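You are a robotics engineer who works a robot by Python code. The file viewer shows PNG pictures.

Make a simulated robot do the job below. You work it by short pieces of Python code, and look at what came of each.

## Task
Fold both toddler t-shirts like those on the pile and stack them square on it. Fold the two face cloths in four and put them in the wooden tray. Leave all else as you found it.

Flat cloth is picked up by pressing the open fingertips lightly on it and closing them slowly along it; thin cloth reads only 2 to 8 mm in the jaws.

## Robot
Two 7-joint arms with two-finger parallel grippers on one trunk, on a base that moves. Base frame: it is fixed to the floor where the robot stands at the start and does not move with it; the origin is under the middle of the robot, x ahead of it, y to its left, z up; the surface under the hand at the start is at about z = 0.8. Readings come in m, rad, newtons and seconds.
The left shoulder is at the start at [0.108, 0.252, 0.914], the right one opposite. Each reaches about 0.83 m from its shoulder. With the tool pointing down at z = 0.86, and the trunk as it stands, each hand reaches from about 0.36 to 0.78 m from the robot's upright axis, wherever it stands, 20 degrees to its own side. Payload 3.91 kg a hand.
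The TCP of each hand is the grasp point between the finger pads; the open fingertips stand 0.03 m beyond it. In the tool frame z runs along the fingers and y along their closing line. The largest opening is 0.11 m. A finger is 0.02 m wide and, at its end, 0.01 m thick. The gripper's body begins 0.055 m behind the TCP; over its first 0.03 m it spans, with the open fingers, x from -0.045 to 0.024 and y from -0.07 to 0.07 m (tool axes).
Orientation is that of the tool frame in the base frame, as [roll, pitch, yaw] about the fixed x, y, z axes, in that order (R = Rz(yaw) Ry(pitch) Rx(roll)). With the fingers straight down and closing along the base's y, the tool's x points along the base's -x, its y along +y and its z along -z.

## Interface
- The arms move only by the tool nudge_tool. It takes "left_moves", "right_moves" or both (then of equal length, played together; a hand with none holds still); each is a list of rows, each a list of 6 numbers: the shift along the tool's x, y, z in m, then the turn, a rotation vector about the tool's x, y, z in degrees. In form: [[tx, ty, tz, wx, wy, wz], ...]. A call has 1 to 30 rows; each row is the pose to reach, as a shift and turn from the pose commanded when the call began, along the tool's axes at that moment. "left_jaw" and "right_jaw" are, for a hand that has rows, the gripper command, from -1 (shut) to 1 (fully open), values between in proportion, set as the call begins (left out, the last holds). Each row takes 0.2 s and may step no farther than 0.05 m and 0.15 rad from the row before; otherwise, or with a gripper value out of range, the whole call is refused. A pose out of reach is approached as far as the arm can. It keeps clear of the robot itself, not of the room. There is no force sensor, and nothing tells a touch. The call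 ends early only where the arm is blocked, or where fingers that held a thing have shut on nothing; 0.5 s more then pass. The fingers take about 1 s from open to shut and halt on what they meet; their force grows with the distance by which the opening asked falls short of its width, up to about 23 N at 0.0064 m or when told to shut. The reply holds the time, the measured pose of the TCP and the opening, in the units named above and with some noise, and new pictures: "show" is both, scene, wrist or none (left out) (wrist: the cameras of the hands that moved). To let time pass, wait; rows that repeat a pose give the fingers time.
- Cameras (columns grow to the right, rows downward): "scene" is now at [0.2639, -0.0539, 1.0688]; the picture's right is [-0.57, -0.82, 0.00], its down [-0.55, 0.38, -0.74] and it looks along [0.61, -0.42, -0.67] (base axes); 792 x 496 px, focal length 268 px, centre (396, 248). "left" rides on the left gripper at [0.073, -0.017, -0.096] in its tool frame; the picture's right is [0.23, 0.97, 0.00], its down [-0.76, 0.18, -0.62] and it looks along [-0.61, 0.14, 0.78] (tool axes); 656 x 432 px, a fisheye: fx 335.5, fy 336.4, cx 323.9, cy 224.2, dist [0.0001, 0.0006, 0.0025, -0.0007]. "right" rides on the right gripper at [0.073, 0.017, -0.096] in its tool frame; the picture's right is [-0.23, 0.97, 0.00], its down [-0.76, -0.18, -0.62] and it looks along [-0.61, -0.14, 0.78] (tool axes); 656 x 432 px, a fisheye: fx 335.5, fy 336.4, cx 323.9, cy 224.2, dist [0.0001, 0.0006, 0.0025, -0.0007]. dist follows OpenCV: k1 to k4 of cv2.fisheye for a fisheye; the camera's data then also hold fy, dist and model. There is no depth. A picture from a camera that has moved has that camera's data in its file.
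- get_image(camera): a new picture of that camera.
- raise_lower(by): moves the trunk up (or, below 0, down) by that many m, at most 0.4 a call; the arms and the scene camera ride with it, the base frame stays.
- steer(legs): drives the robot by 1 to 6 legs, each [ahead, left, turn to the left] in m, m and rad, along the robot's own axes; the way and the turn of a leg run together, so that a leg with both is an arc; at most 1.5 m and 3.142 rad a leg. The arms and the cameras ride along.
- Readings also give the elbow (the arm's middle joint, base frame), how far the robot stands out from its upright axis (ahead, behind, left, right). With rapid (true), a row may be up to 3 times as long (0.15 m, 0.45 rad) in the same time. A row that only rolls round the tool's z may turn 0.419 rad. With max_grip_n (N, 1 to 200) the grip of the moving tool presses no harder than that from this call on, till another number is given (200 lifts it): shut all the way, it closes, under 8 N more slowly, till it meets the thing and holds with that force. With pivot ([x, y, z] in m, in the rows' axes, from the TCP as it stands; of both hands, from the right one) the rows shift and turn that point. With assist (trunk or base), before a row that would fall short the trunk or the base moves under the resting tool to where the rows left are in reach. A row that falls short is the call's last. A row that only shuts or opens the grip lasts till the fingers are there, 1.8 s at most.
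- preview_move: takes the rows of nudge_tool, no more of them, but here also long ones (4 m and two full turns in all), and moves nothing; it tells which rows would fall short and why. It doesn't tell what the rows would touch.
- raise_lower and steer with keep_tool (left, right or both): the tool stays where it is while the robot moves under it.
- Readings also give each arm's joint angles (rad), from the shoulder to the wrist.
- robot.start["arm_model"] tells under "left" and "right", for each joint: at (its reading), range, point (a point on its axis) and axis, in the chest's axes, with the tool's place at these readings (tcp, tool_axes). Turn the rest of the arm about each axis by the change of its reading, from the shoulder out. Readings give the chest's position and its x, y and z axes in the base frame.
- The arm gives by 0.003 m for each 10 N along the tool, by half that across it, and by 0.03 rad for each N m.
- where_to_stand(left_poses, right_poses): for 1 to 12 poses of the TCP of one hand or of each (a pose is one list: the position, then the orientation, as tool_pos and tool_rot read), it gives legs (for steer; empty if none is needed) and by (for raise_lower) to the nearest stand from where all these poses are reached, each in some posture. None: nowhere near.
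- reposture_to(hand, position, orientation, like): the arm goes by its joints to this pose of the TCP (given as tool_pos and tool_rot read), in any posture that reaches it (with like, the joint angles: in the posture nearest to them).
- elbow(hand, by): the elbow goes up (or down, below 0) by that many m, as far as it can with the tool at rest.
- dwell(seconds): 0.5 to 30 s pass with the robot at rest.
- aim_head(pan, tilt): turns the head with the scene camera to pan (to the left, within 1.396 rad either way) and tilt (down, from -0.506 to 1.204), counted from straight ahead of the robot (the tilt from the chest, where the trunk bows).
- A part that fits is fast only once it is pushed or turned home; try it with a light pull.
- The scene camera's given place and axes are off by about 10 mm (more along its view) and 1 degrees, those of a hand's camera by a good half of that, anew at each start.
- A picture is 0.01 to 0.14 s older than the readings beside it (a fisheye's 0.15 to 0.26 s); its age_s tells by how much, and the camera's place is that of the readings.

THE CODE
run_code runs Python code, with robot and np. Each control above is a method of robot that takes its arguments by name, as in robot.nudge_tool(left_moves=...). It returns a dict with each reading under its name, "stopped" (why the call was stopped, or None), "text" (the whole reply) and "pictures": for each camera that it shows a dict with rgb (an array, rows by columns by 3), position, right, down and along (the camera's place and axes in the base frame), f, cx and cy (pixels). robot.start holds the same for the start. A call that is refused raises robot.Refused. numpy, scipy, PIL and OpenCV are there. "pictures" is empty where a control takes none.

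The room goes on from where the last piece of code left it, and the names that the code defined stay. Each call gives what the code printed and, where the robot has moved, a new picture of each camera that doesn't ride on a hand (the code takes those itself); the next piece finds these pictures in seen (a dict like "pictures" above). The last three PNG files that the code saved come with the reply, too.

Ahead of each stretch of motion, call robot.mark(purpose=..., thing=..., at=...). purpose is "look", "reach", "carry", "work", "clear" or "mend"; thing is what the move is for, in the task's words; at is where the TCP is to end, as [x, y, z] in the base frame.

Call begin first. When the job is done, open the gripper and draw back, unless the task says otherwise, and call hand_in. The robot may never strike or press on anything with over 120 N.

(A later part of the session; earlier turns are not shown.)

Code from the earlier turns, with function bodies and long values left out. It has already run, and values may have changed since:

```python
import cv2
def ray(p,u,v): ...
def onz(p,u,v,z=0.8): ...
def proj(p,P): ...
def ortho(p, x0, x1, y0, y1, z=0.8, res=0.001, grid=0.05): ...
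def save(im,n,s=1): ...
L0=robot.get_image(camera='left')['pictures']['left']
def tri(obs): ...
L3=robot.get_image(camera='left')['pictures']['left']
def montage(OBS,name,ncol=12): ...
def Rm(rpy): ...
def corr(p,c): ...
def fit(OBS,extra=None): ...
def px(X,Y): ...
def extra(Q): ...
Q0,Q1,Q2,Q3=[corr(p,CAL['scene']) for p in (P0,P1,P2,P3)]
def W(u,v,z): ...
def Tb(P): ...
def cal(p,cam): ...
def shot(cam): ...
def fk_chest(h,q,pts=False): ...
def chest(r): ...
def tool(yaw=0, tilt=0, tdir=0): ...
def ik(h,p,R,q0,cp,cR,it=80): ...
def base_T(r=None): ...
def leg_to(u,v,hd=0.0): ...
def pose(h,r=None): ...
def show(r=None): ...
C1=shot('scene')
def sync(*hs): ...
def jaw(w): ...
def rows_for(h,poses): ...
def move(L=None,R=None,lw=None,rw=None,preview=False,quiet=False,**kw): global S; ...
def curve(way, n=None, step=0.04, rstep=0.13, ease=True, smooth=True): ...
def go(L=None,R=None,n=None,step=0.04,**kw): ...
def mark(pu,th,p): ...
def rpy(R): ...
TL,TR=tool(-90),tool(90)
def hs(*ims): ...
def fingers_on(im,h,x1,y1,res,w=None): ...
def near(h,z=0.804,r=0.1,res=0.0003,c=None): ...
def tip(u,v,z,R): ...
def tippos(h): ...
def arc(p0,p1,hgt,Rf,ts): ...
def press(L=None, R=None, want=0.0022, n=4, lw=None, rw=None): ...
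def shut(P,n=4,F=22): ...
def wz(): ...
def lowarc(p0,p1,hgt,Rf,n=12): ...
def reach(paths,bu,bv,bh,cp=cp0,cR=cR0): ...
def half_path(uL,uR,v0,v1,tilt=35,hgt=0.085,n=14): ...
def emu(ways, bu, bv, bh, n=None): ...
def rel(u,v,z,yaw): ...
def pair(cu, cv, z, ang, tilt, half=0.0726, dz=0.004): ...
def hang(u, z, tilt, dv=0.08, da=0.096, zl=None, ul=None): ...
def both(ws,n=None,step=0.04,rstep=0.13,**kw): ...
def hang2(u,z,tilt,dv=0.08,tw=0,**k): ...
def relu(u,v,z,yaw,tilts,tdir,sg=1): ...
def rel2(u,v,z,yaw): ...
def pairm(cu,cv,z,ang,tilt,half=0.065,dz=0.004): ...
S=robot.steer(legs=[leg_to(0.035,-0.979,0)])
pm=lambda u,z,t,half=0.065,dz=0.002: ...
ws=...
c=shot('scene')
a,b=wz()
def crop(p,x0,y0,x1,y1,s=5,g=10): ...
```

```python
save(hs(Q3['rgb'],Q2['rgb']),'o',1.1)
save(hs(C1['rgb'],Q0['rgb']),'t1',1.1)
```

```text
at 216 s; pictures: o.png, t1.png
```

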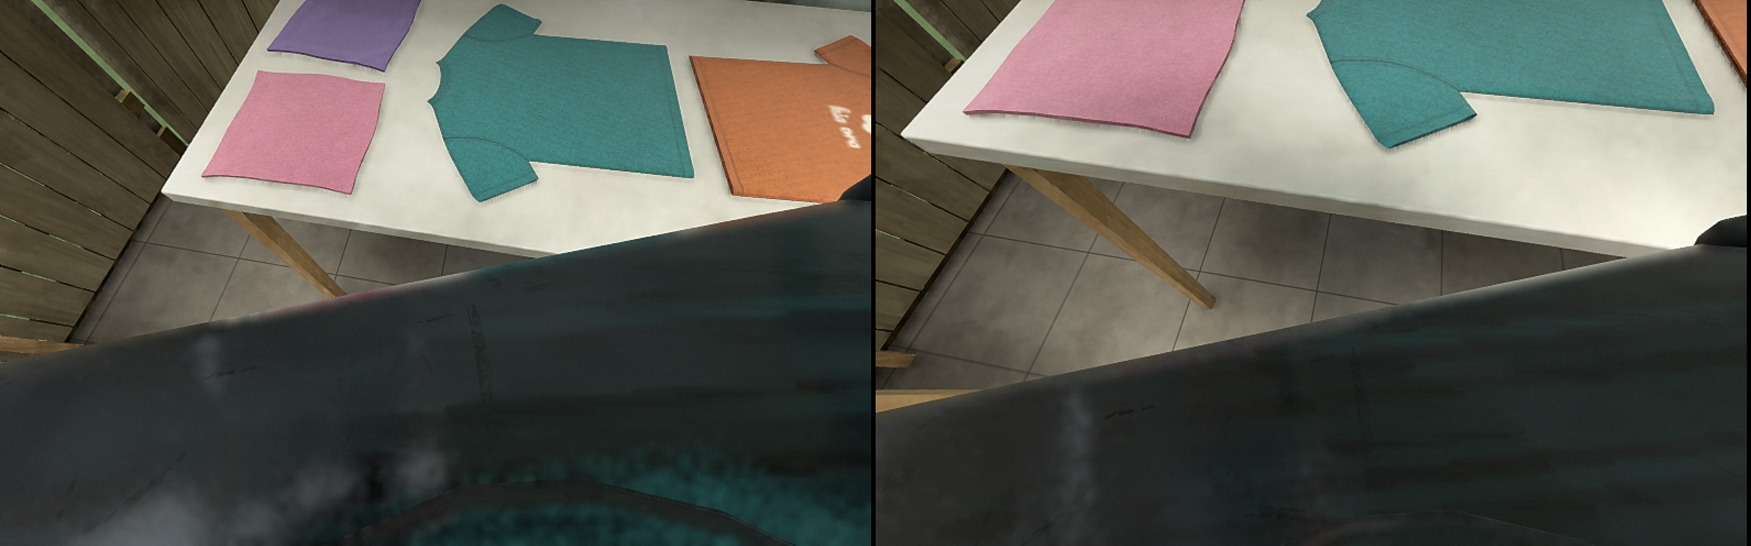

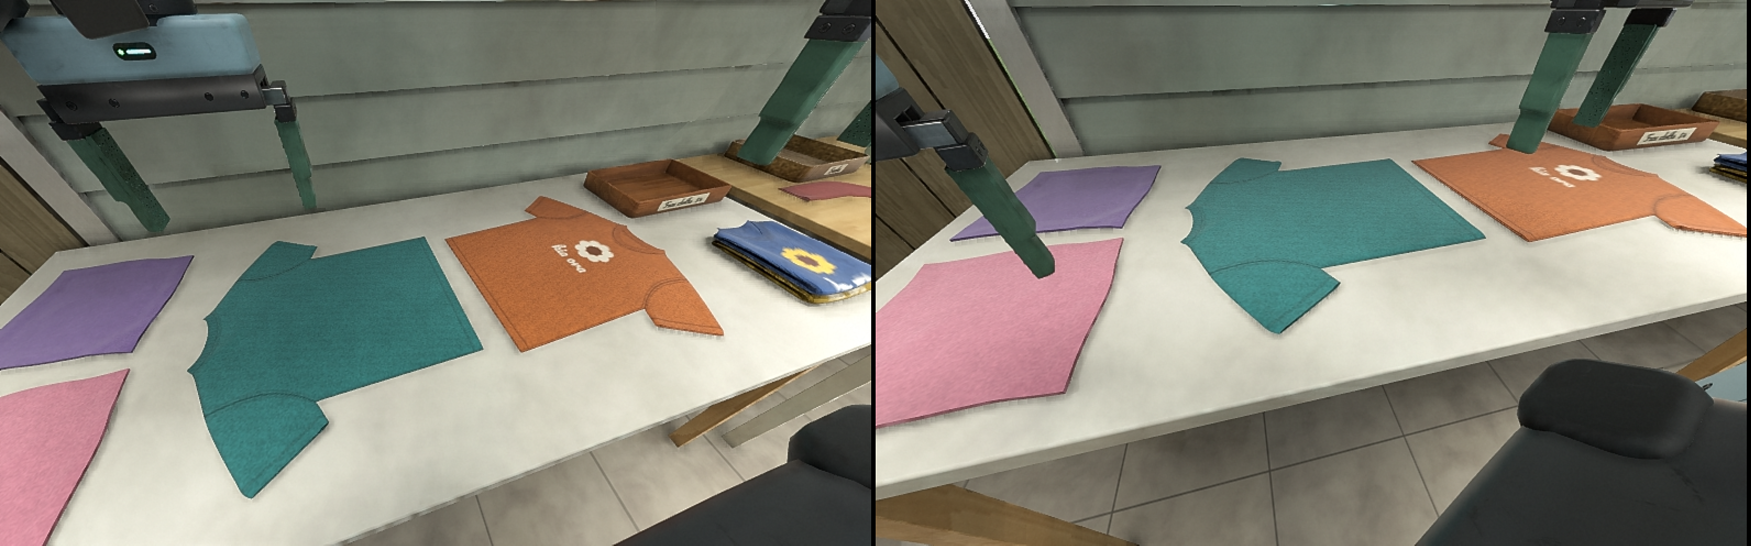

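```python
print(Q3.keys())
def hit(p,x,y,z):
    d=np.array(p['along'])+np.array(p['right'])*(x-p['cx'])/p['f']+np.array(p['down'])*(y-p['cy'])/p['f']
    o=np.array(p['position']); return o+d*(z-o[2])/d[2]
print(np.round(c['position'],3),np.round(S['chest_pos'] if 'chest_pos' in S else 0,3))
for x,y in((65,308),(148,178),(70,315),(183,342),(310,270)):
    h=hit(Q3,x,y,0); print(x,y,np.round(h,3),np.round(Tb(h),3) if callable(Tb) else np.round(Tb@h,3))
print(np.round(hit(Q3,184,160,0.8),3))
```

```text
dict_keys(['position', 'right', 'down', 'along', 'f', 'cx', 'cy', 'age_s', 'rgb'])
[ 0.265 -0.968  1.219] 0
65 308 [0.666 1.389 0.   ] [0.111 1.537 0.   ]
148 178 [1.305 1.115 0.   ] [0.805 1.516 0.   ]
70 315 [0.63  1.361 0.   ] [0.087 1.497 0.   ]
183 342 [0.413 0.871 0.   ] [0.065 0.962 0.   ]
310 270 [0.618 0.32  0.   ] [0.458 0.524 0.   ]
[0.583 0.308 0.8  ]
at 216 s; pictures: none, as the robot has not moved
```

```python
tb=lambda h:(Tb(h) if callable(Tb) else Tb@h)
for z in (0,0.3,0.45,0.75):
    print(z,np.round(tb(hit(Q2,95,355,z)),2),np.round(tb(hit(Q2,0,355,z)),2),np.round(tb(hit(Q2,35,325,z)),2),np.round(tb(hit(Q3,0,308,z)),2))
save(hs(crop(Q2,0,280,160,400,5),crop(Q3,0,260,160,380,5)),'o',1)
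from PIL import Image
save(hs(np.array(Image.open('left0.png').convert('RGB')),np.array(Image.open('l3.png').convert('RGB'))),'t1',1)
```

```text
0 [0.03 1.15 0.  ] [-0.03  1.49  0.  ] [0.09 1.43 0.  ] [0.06 1.82 0.  ]
0.3 [0.09 0.84 0.3 ] [0.05 1.08 0.3 ] [0.13 1.04 0.3 ] [0.09 1.38 0.3 ]
0.45 [0.11 0.69 0.45] [0.08 0.88 0.45] [0.15 0.85 0.45] [0.11 1.16 0.45]
0.75 [0.17 0.38 0.75] [0.15 0.47 0.75] [0.19 0.46 0.75] [0.14 0.72 0.75]
at 216 s; pictures: o.png, t1.png
```

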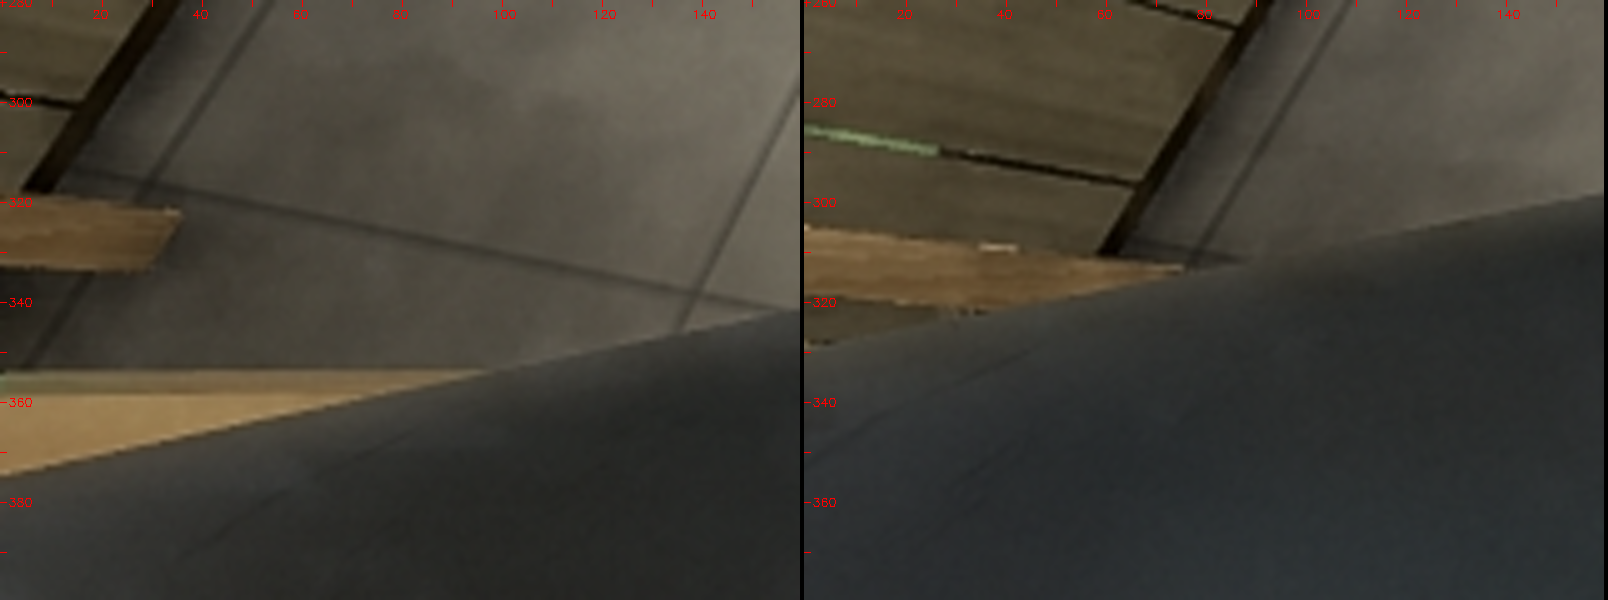

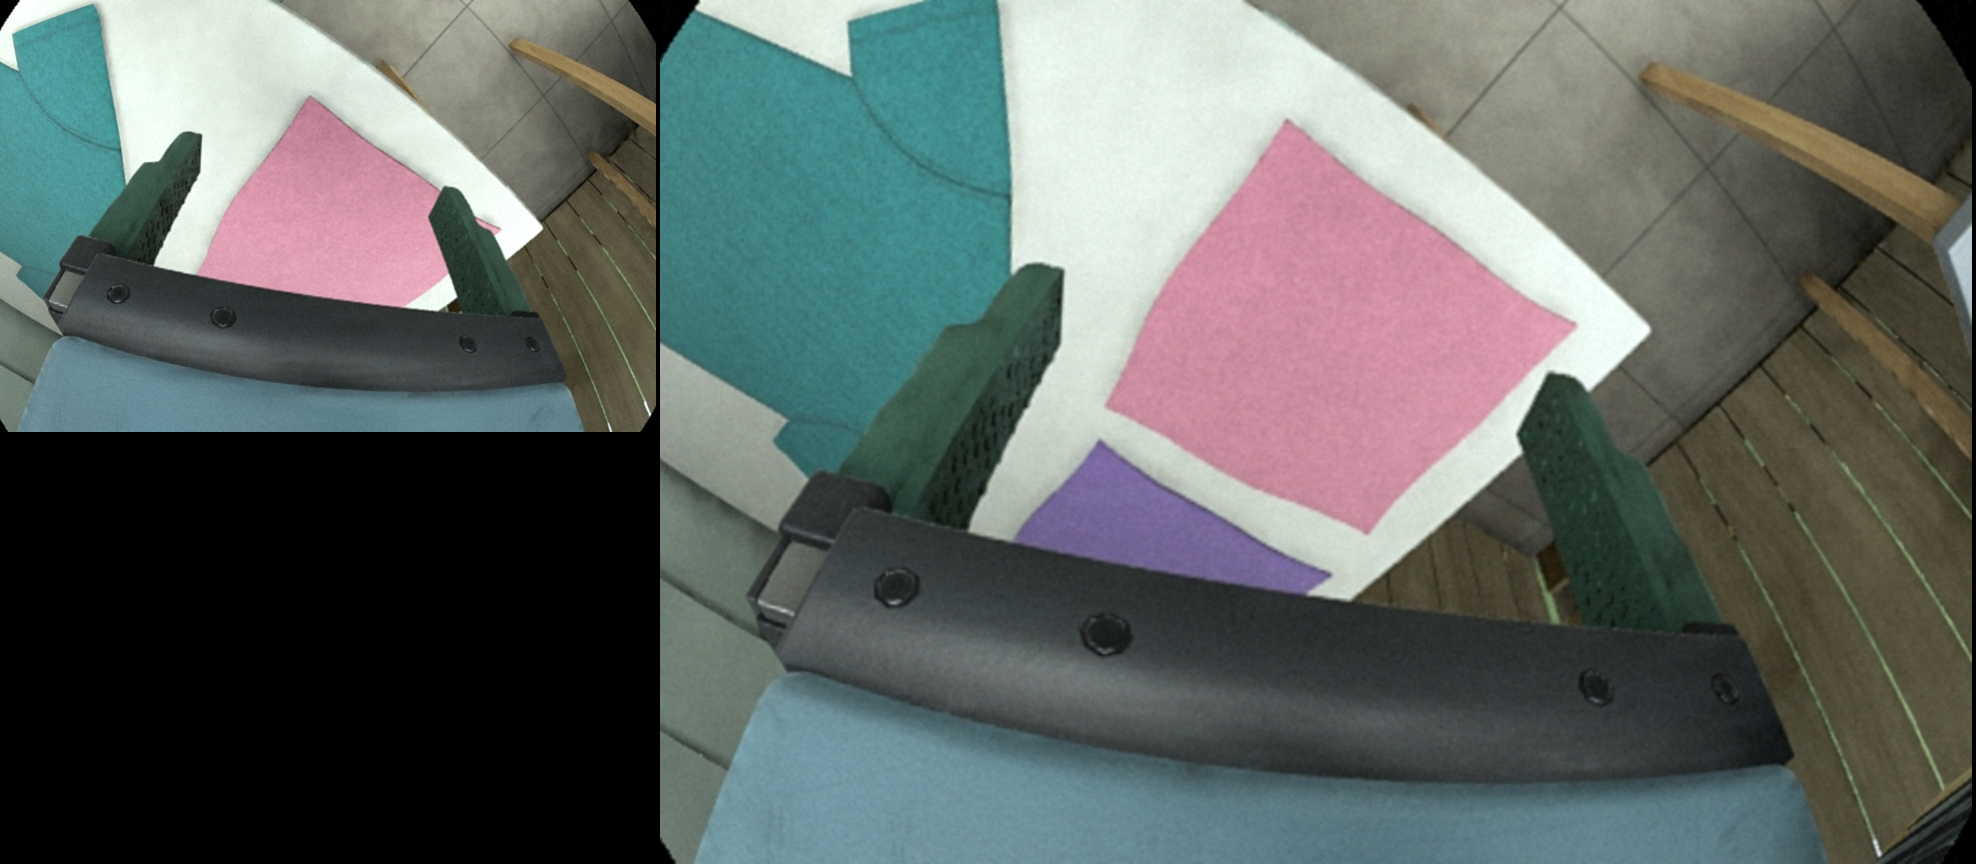

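```python
l0=cal(L0,'left'); l3=cal(L3,'left')
print('foot',np.round(onz(l0,514,46,0),3),np.round(onz(l3,(1645-660)/2,76/2,0),3))
print('far foot',np.round(onz(l0,592,156,0),3),np.round(onz(l3,(1803-660)/2,280/2,0),3))
for z in (0.6,0.7,0.75,0.8): print(z,'corner',np.round(onz(l3,(1935-660)/2,245/2,z),3), 'leg top',np.round(onz(l3,(1940-660)/2,215/2,z),3))
```

```text
foot [0.078 0.792 0.   ] [0.078 0.785 0.   ]
far foot [0.072 1.457 0.   ] [0.077 1.444 0.   ]
0.6 corner [0.02  0.972 0.6  ] leg top [-0.007  0.939  0.6  ]
0.7 corner [0.077 0.847 0.7  ] leg top [0.054 0.819 0.7  ]
0.75 corner [0.106 0.785 0.75 ] leg top [0.085 0.76  0.75 ]
0.8 corner [0.134 0.722 0.8  ] leg top [0.116 0.7   0.8  ]
at 216 s; pictures: none, as the robot has not moved
```

```python
print({k:v for k,v in robot.start.items() if k not in('pictures','arm_model','text') and 'out' in k or 'stand' in k})
def seq(w,step=0.04): return curve(w,step=step)
def f1(v,R0,yaw,u0,u1,dz=0,lean=30,td=0,zend=0.819,hgt=0.06):
    return [tip(u0,v,0.83,R0),tip(u0,v,0.798+dz,R0)]+lowarc((u0,v,0.80+dz),(u1,v,zend+dz),hgt,lambda t:tool(yaw,lean*np.clip((t-.2)/.7,0,1),td),8)
for st in ((0.0,0.33,7),(0.02,0.33,7),(0.04,0.33,7)):
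    Lw=f1(0.478,TL,-90,0.668,0.44); Rw=f1(0.275,TR,90,0.672,0.445,0.004)
    print(st,emu({'left':Lw,'right':Rw},*st))
    Rw2=[tip(0.45,0.275,0.88,TR),tip(0.495,0.40,0.88,tool(30)),tip(0.495,0.49,0.80,tool(0,5,-90))]+lowarc((0.495,0.49,0.80),(0.495,0.26,0.83),0.06,lambda t:tool(0,5+25*np.clip((t-.2)/.7,0,1),90),8)
    Lw2=[tip(0.5,0.62,0.95,TL)]*len(Rw2)
    print('   ',emu({'left':Lw2,'right':Rw2},*st))
```

```text
{'stands out': [0.54, 0.32, 0.43, 0.6]}
(0.0, 0.33, 7) every row is in reach
    every row is in reach
(0.02, 0.33, 7) every row is in reach
    every row is in reach
(0.04, 0.33, 7) every row is in reach
    every row is in reach
at 216 s; pictures: scene
```

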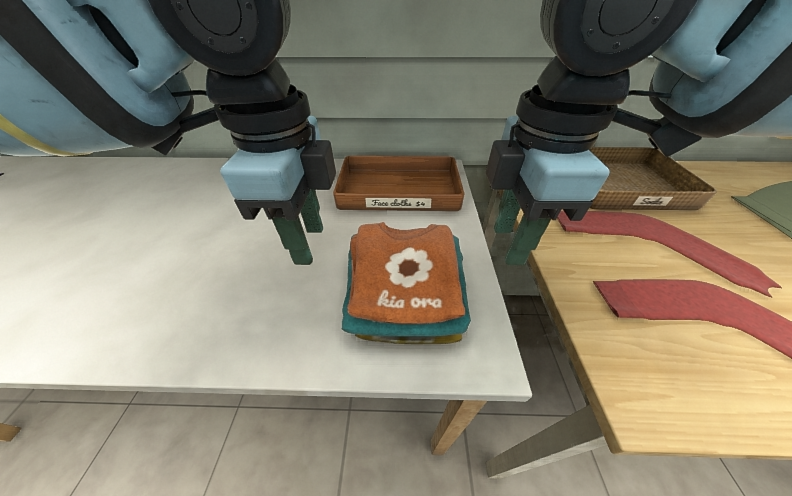

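```python
mark('reach','pink face cloth',(0.48,0.50,1.015))
S=robot.steer(legs=[leg_to(0.035,0.33,np.radians(7))]); sync(); show()
c=shot('scene'); a,b=wz()
save(hs(*[ortho(x,0.38,1.04,0.18,0.58,z=0.803,res=0.0007,grid=0.05) for x in (c,a,b)]),'o',1.0)
```

```text
t 228.0 stopped None base [0.0196 0.3423 0.1332] out [0.51, 0.31, 0.47, 0.47] chest 1.0745
  left [0.4545 0.5182 1.0148] z [ 0.001 -0.002 -1.   ] x [-0.108  0.994 -0.002] w 0.0439 q [ 2.36  0.56 -1.41  1.89  1.84 -1.77 -0.22] elb [0.33 0.79 1.13]
  right [0.4816 0.28   1.0171] z [ 0.001 -0.002 -1.   ] x [ 0.108 -0.994  0.002] w 0.0437 q [ 2.48  0.6  -1.54  1.92  1.92 -1.68 -0.2 ] elb [ 0.42 -0.02  1.16]
at 228 s; pictures: scene, w.png, o.png
```

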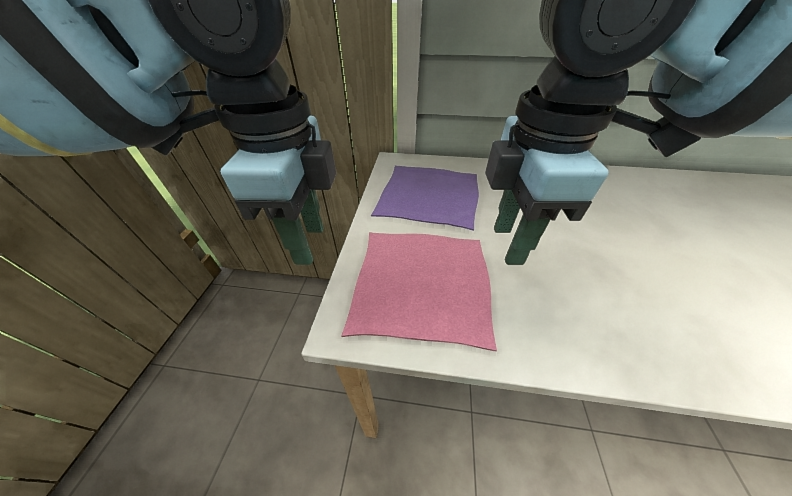

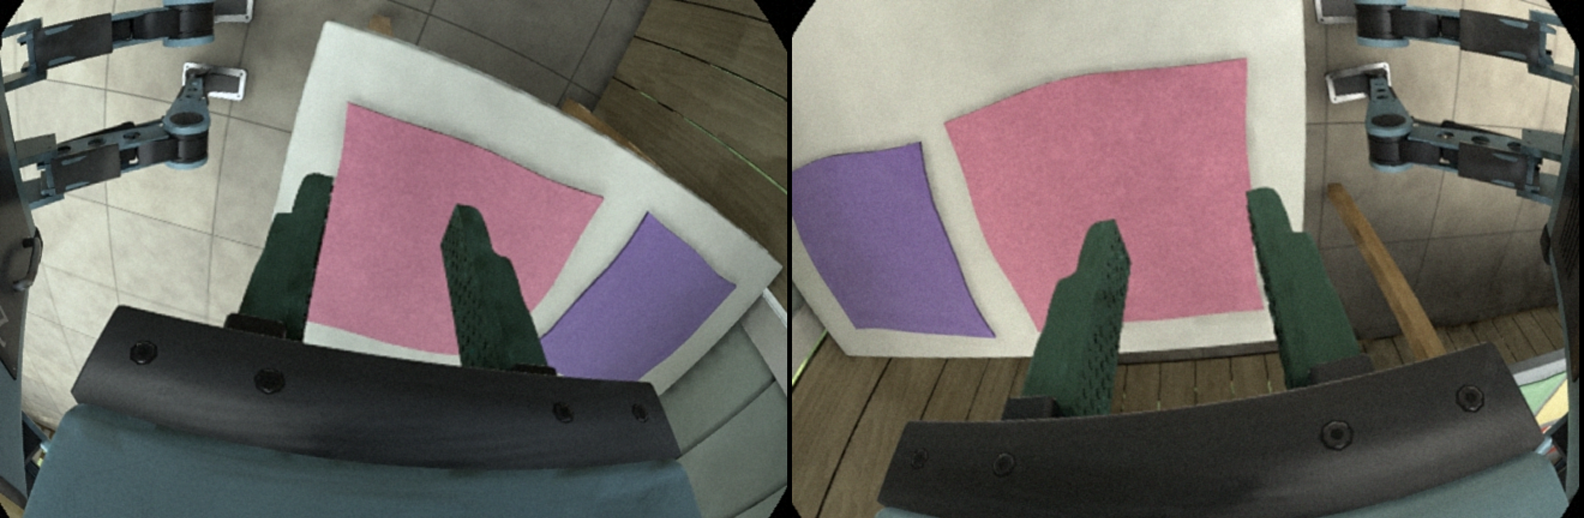

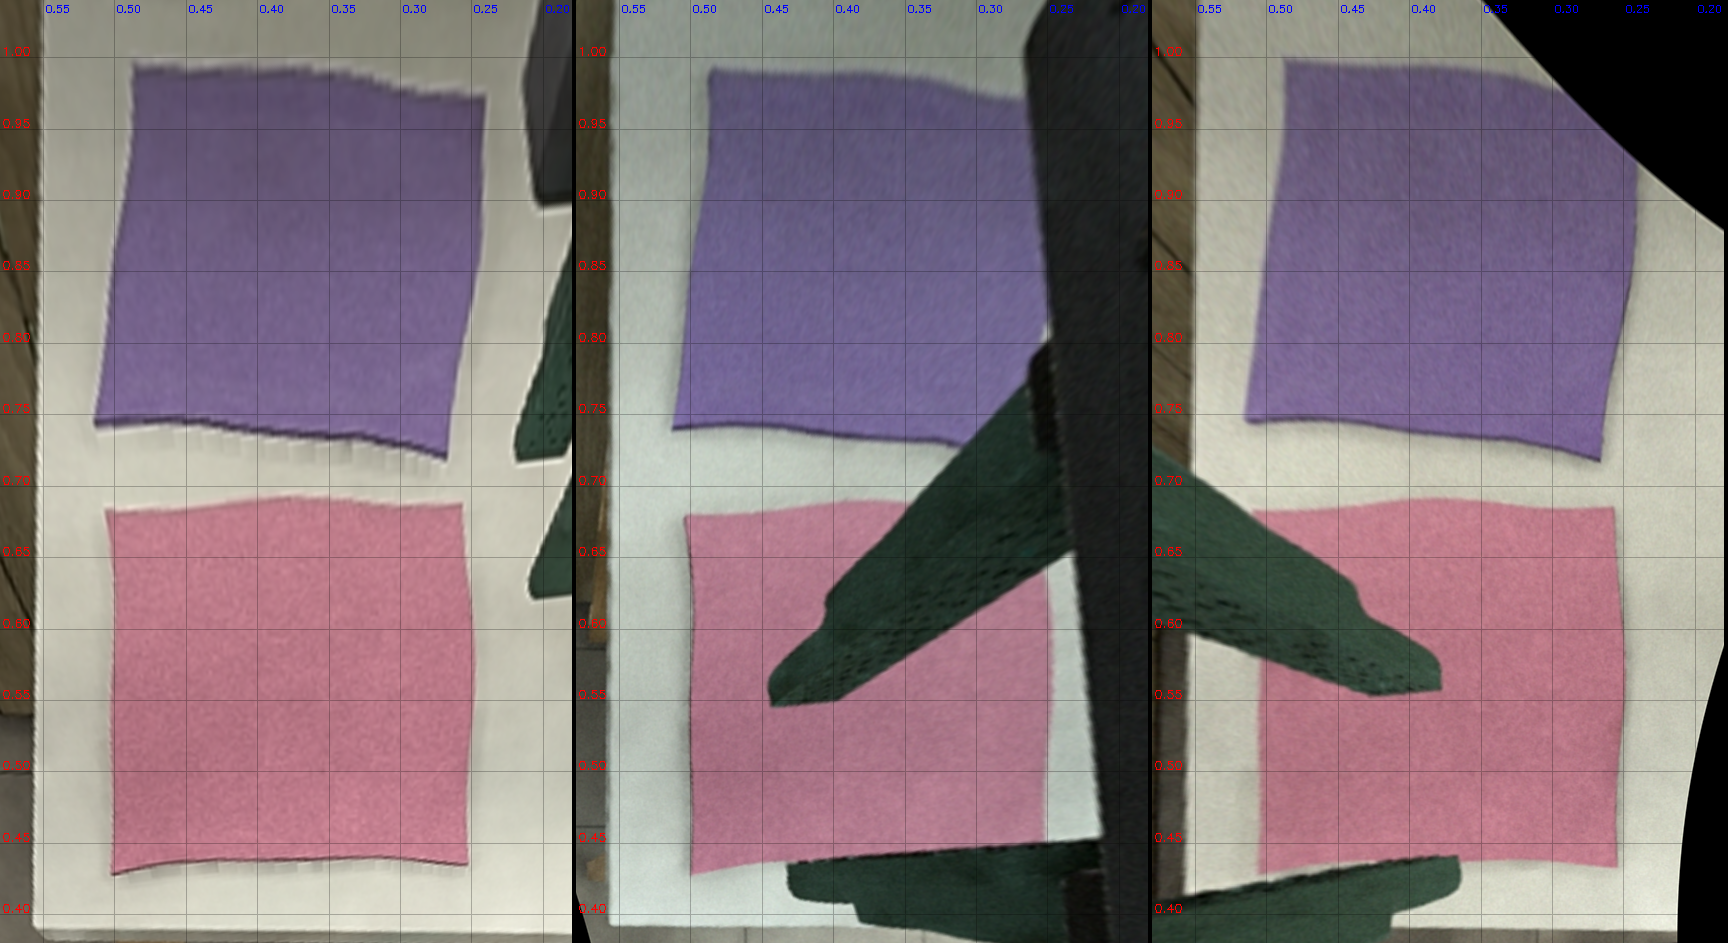

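```python
RL=tool(-90,4,180); RR_=tool(90,4,180)
mark('reach','pink face cloth',(0.67,0.464,0.83))
both([(tip(0.62,0.475,0.90,tool(-88,2,180)),tip(0.63,0.29,0.904,tool(92,2,180))),(tip(0.668,0.464,0.825,RL),tip(0.673,0.294,0.829,RR_))],lw=0.032,rw=0.032,quiet=True)
save(hs(near('left'),near('right')),'o',1.0)
```

```text
err {'left': [-0.2, -0.3, -0.9], 'right': [-0.2, -0.4, 0.2]}
at 230 s; pictures: scene, o.png
```

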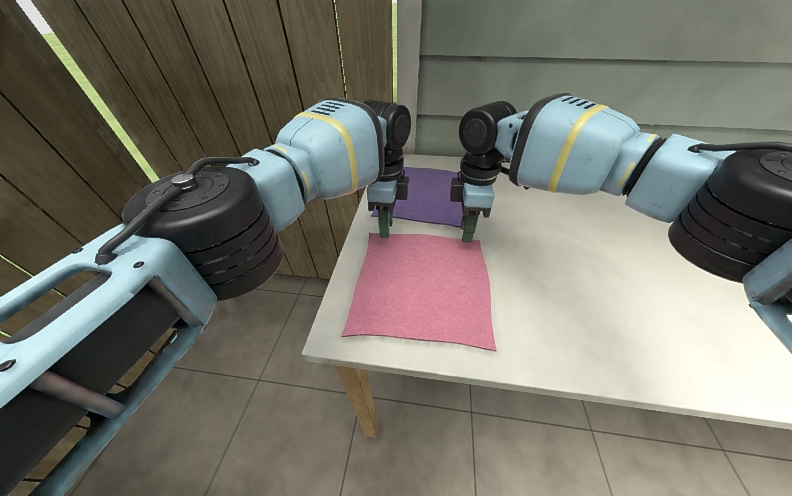

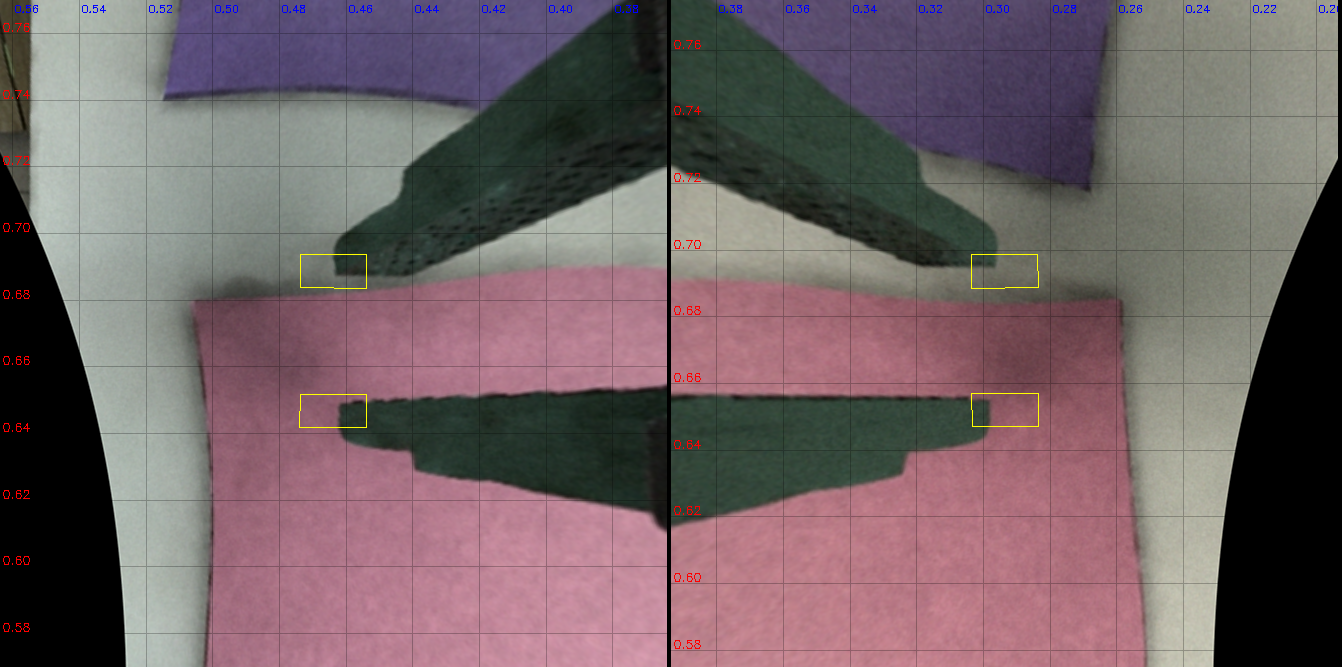

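```python
P=press(L=tip(0.671,0.465,0.7985,RL),R=tip(0.673,0.294,0.8025,RR_),n=3)
shut(P)
a,b=wz(); c=shot('scene')
save(hs(near('left',c=a),near('right',c=b),ortho(c,0.38,0.76,0.2,0.56,z=0.803,res=0.00057)),'o',1.0)
```

```text
err {'left': [-0.3, -0.3, 1.2], 'right': [-0.6, 0.3, 1.4]}
contact z {'left': np.float64(0.8296), 'right': np.float64(0.8338)}
t 232.1 stopped None base [0.0196 0.3422 0.1332] out [0.73, 0.31, 0.32, 0.39] chest 1.0749
  left [0.6727 0.4663 0.8324] z [-0.07   0.005 -0.998] x [-0.002  1.     0.005] w 0.0053 q [ 2.06 -0.19 -1.56  0.35  1.55 -1.58 -1.17] elb [0.39 0.56 1.04]
  right [0.6742 0.2959 0.8361] z [-0.065  0.003 -0.998] x [ 0.005 -1.    -0.003] w 0.0048 q [ 2.12  0.28 -1.7   1.    1.69 -1.5  -0.73] elb [0.46 0.08 1.06]
  err {'left': [-0.4, 1.3, 5.0], 'right': [-0.9, 1.9, 4.5]}
at 232 s; pictures: scene, w.png, o.png
```

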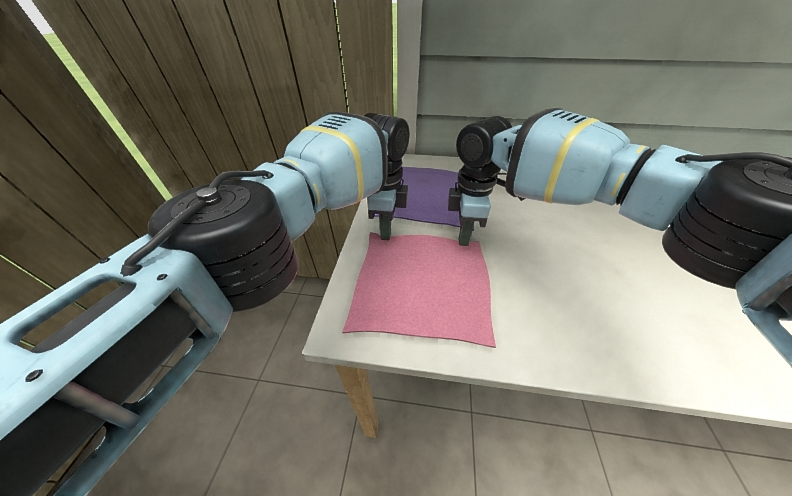

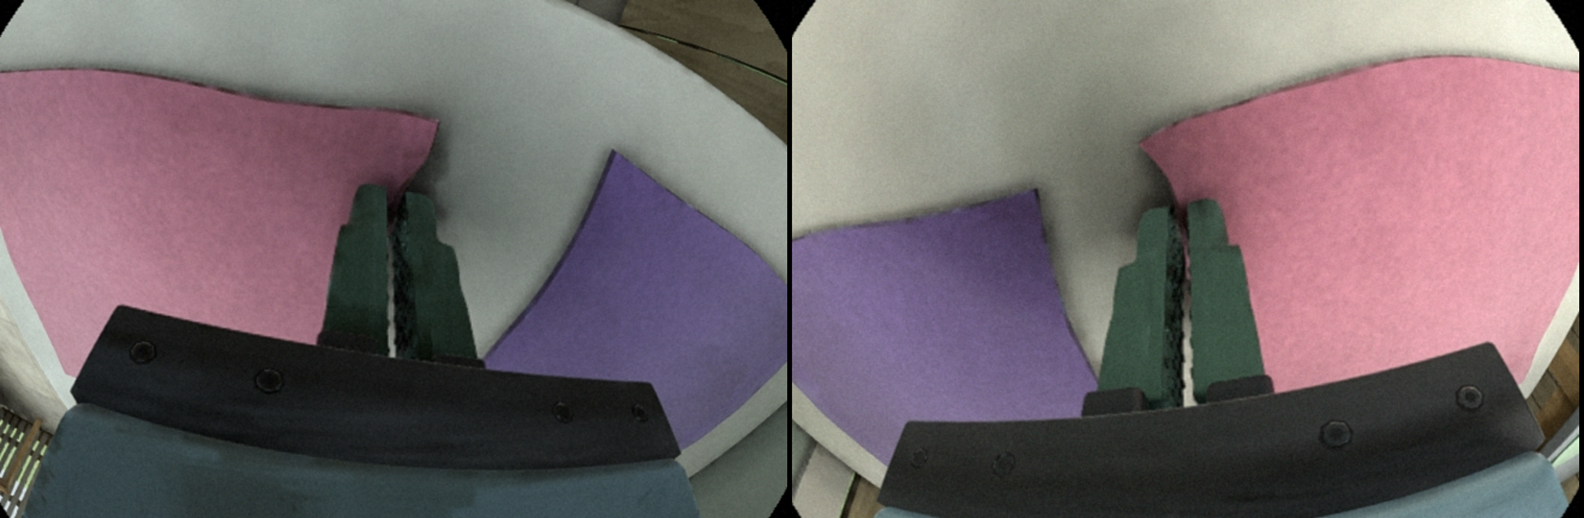

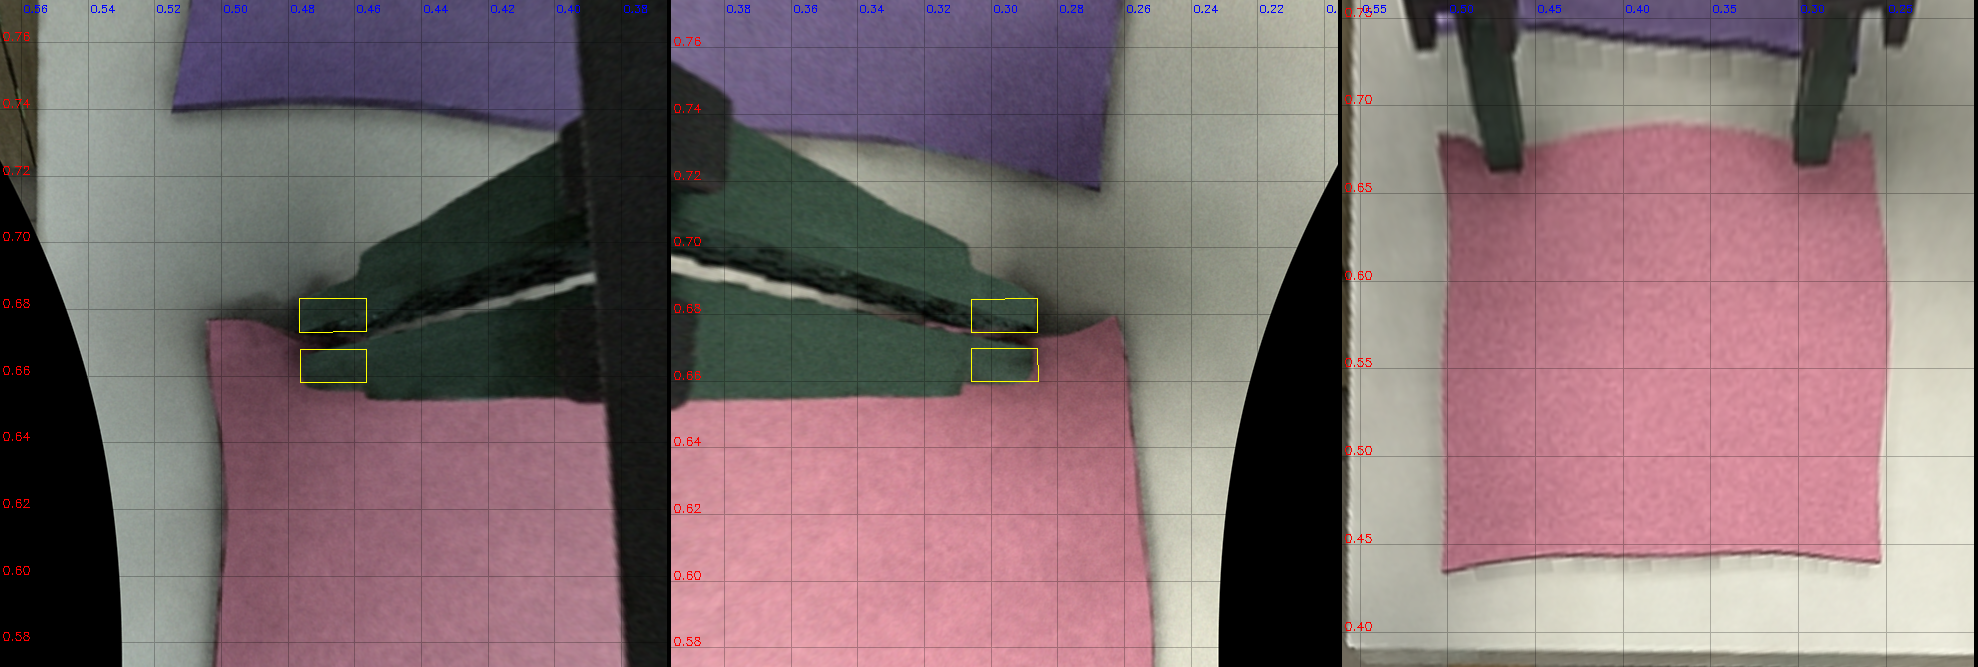

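```python
lean=lambda t,a0,a1:a0+(a1-a0)*np.clip((t-.1)/.75,0,1)
AL=lowarc((0.671,0.465,0.801),(0.456,0.463,0.821),0.068,lambda t:tool(-90,lean(t,-4,32),0),12)
AR=lowarc((0.673,0.294,0.805),(0.460,0.293,0.825),0.068,lambda t:tool(90,lean(t,-4,32),0),12)
t=move(AL,AR,preview=True)
if 'every row' in t:
    mark('work','pink face cloth',AL[-1][0])
    move(AL,AR)
    a,b=wz(); c=shot('scene')
    save(hs(*[ortho(x,0.38,0.64,0.22,0.54,z=0.808,res=0.0005,grid=0.02) for x in (a,b,c)]),'o',1.0)
```

```text
PREVIEW every row is in reach
t 235.0 stopped None base [0.0196 0.3422 0.1332] out [0.46, 0.31, 0.44, 0.45] chest 1.075
  left [0.4398 0.4634 0.8467] z [ 0.528 -0.003 -0.849] x [ 0.002  1.    -0.003] w 0.0028 q [ 2.13  0.47 -1.78  2.31  0.88 -1.52  0.2 ] elb [0.35 0.77 1.06]
  right [0.4437 0.2925 0.8508] z [ 0.526  0.003 -0.851] x [ 0.    -1.    -0.003] w 0.0025 q [ 2.26  0.49 -1.89  2.4   0.96 -1.58  0.53] elb [0.45 0.01 1.09]
  err {'left': [-0.3, 0.4, 0.3], 'right': [-0.4, -0.5, 0.4]}
at 235 s; pictures: scene, w.png, o.png
```

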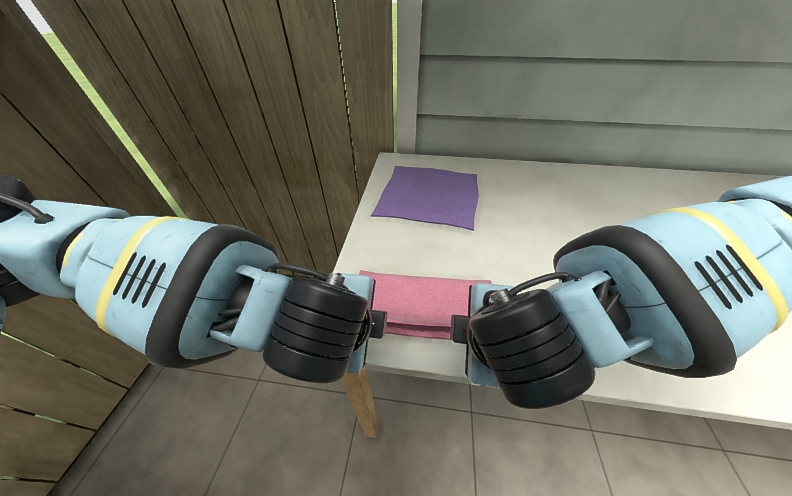

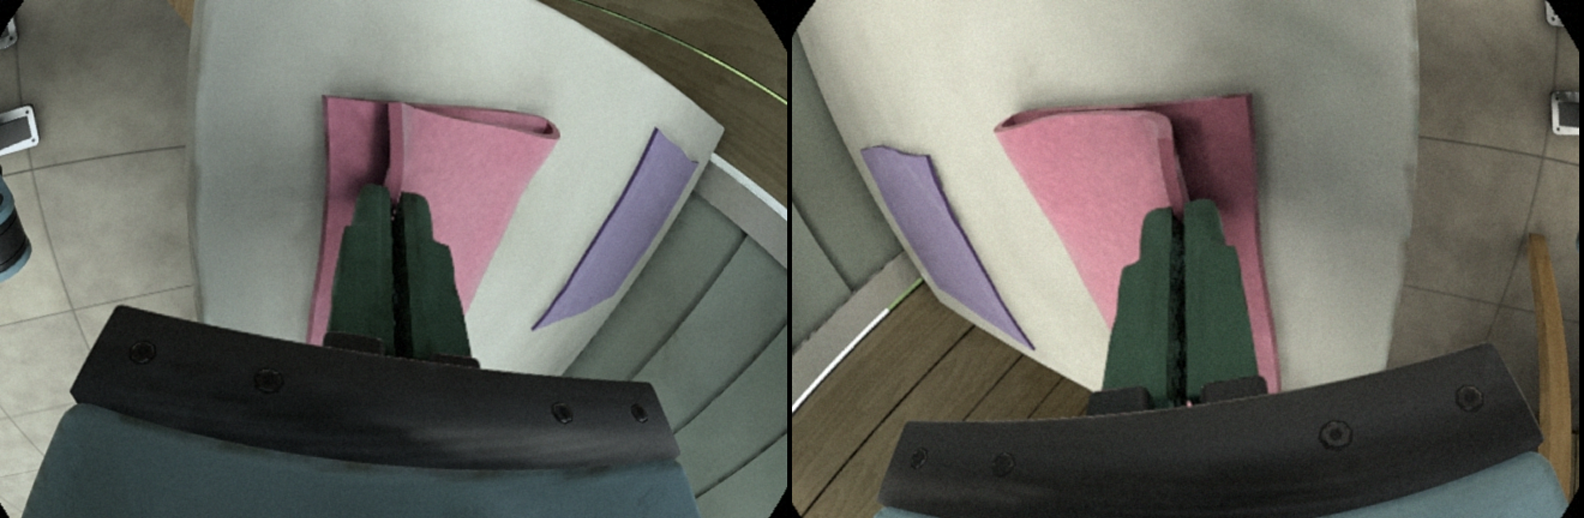

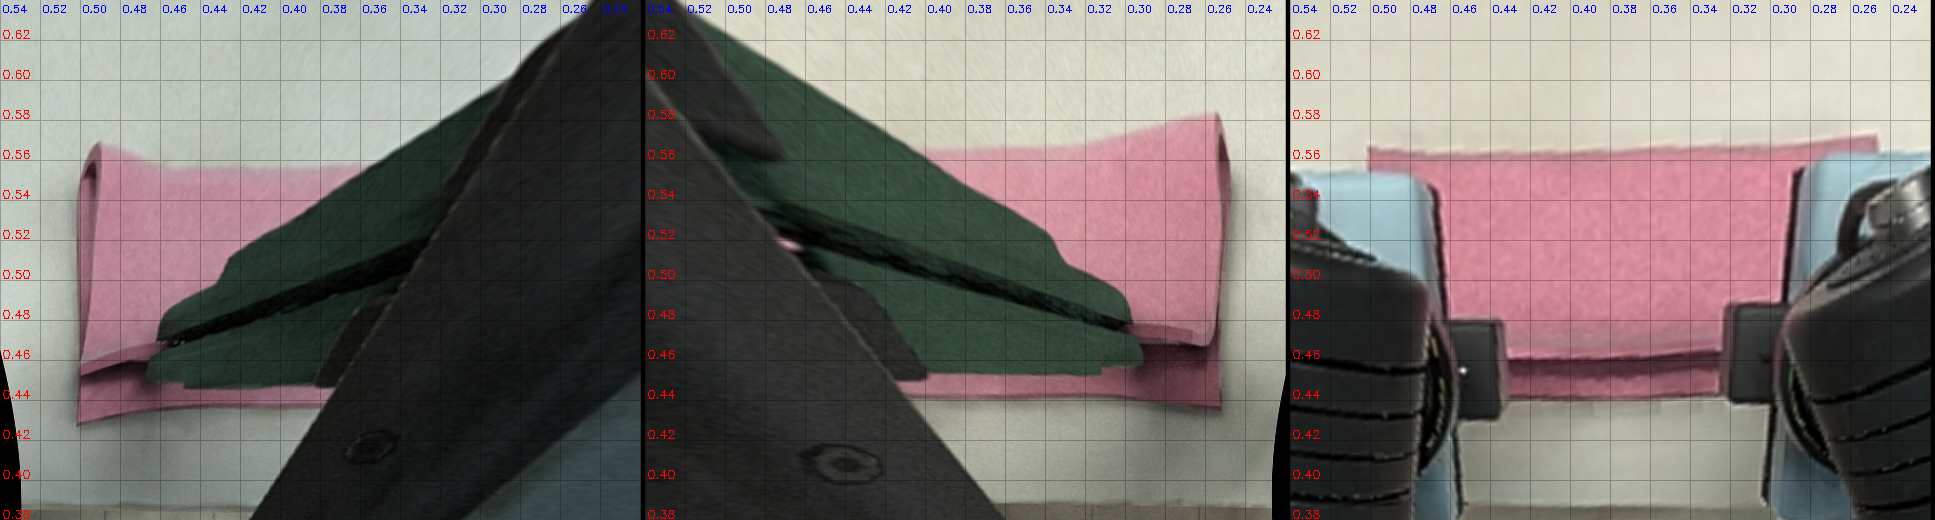

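```python
save(hs(crop(a,250,60,480,220,4),crop(b,150,60,400,220,4)),'t1',1)
save(crop(c,350,260,500,350,8),'t2',1)
```

```text
at 235 s; pictures: t1.png, t2.png
```

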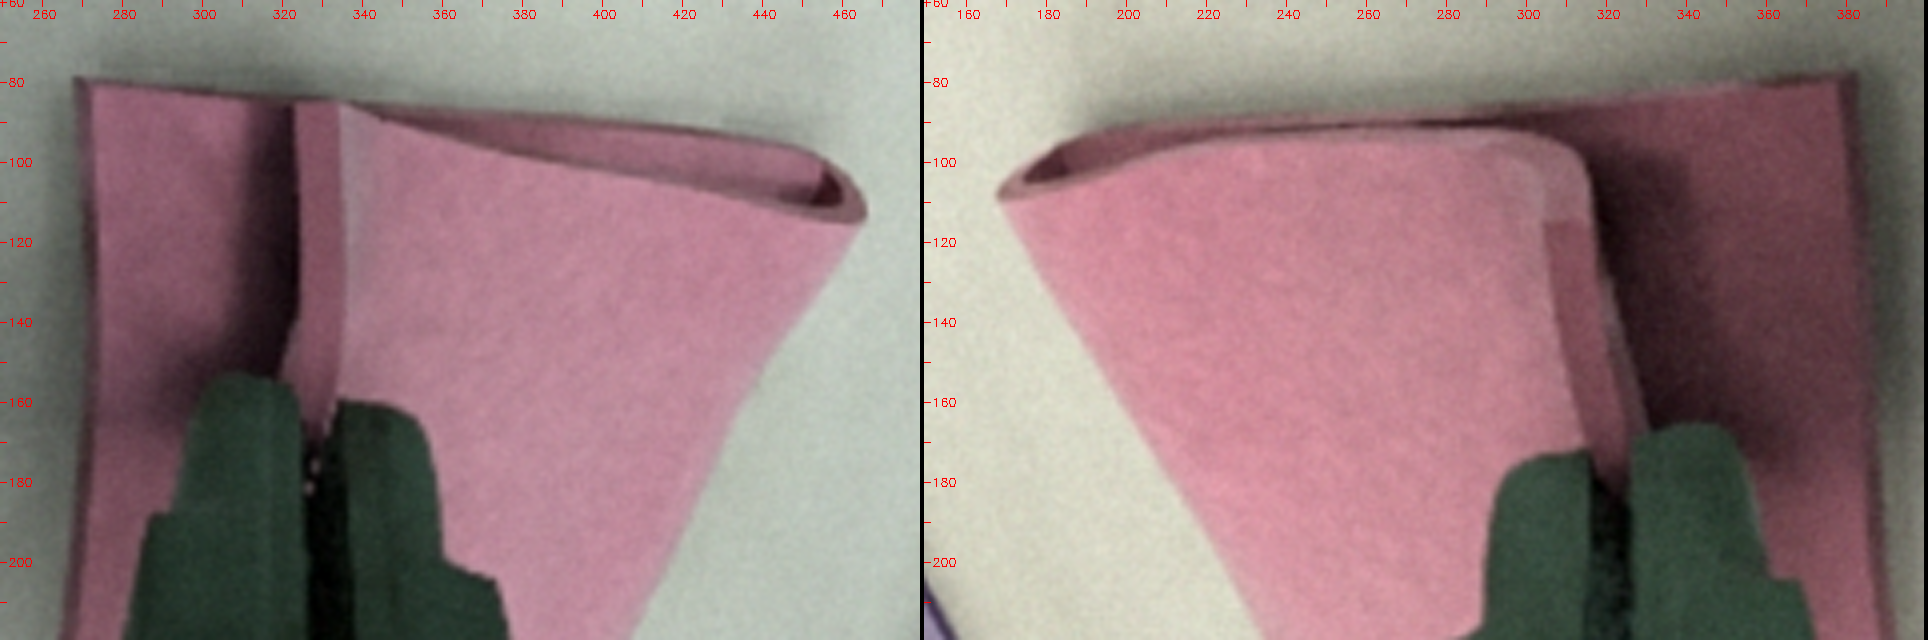

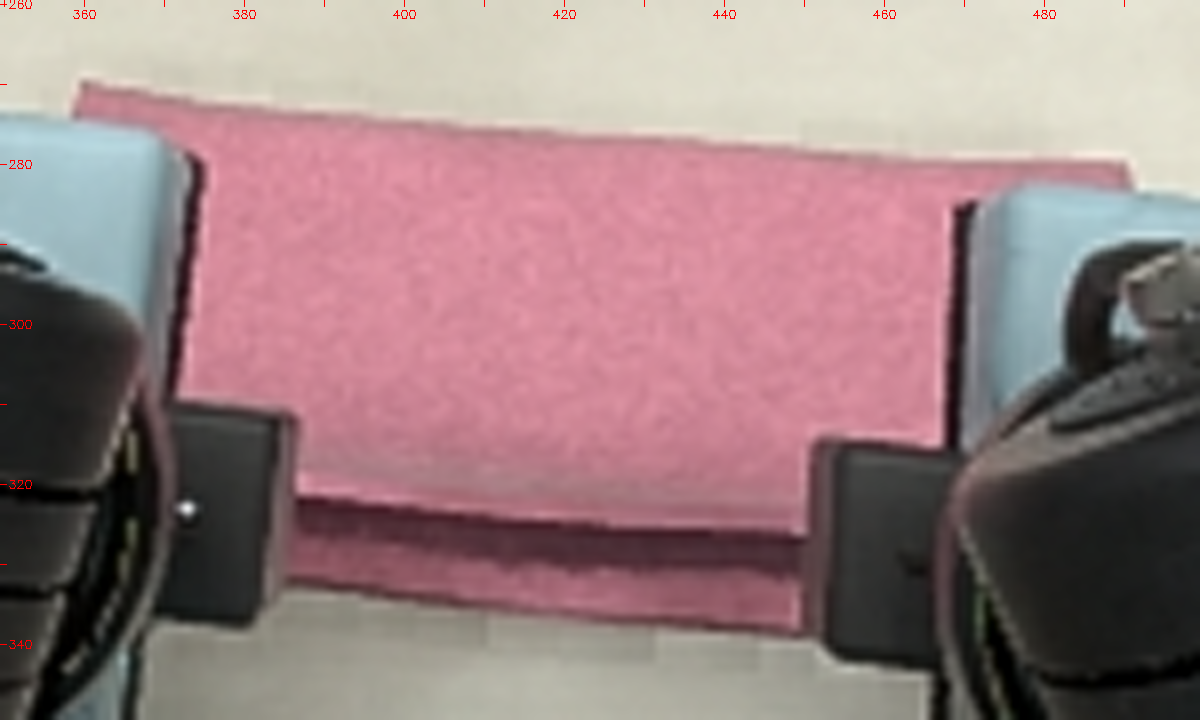

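```python
both([(tip(0.447,0.463,0.816,tool(-90,35,0)),tip(0.450,0.293,0.820,tool(90,35,0)))],n=3)
a,b=wz(); c=shot('scene')
save(hs(*[ortho(x,0.38,0.64,0.22,0.54,z=0.810,res=0.0005,grid=0.02) for x in (a,b,c)]),'o',1.0)
```

```text
t 236.1 stopped None base [0.0196 0.3422 0.1332] out [0.45, 0.31, 0.44, 0.44] chest 1.075
  left [0.4298 0.4633 0.8399] z [ 0.575  0.002 -0.818] x [0.002 1.    0.003] w 0.0028 q [ 2.11  0.45 -1.81  2.35  0.78 -1.56  0.26] elb [0.36 0.76 1.05]
  right [0.4326 0.293  0.8444] z [ 0.573 -0.004 -0.819] x [-0.002 -1.     0.004] w 0.0025 q [ 2.24  0.45 -1.92  2.44  0.89 -1.65  0.61] elb [0.46 0.03 1.09]
  err {'left': [0.0, 0.3, -0.7], 'right': [-0.2, 0.0, -0.2]}
at 236 s; pictures: scene, w.png, o.png
```

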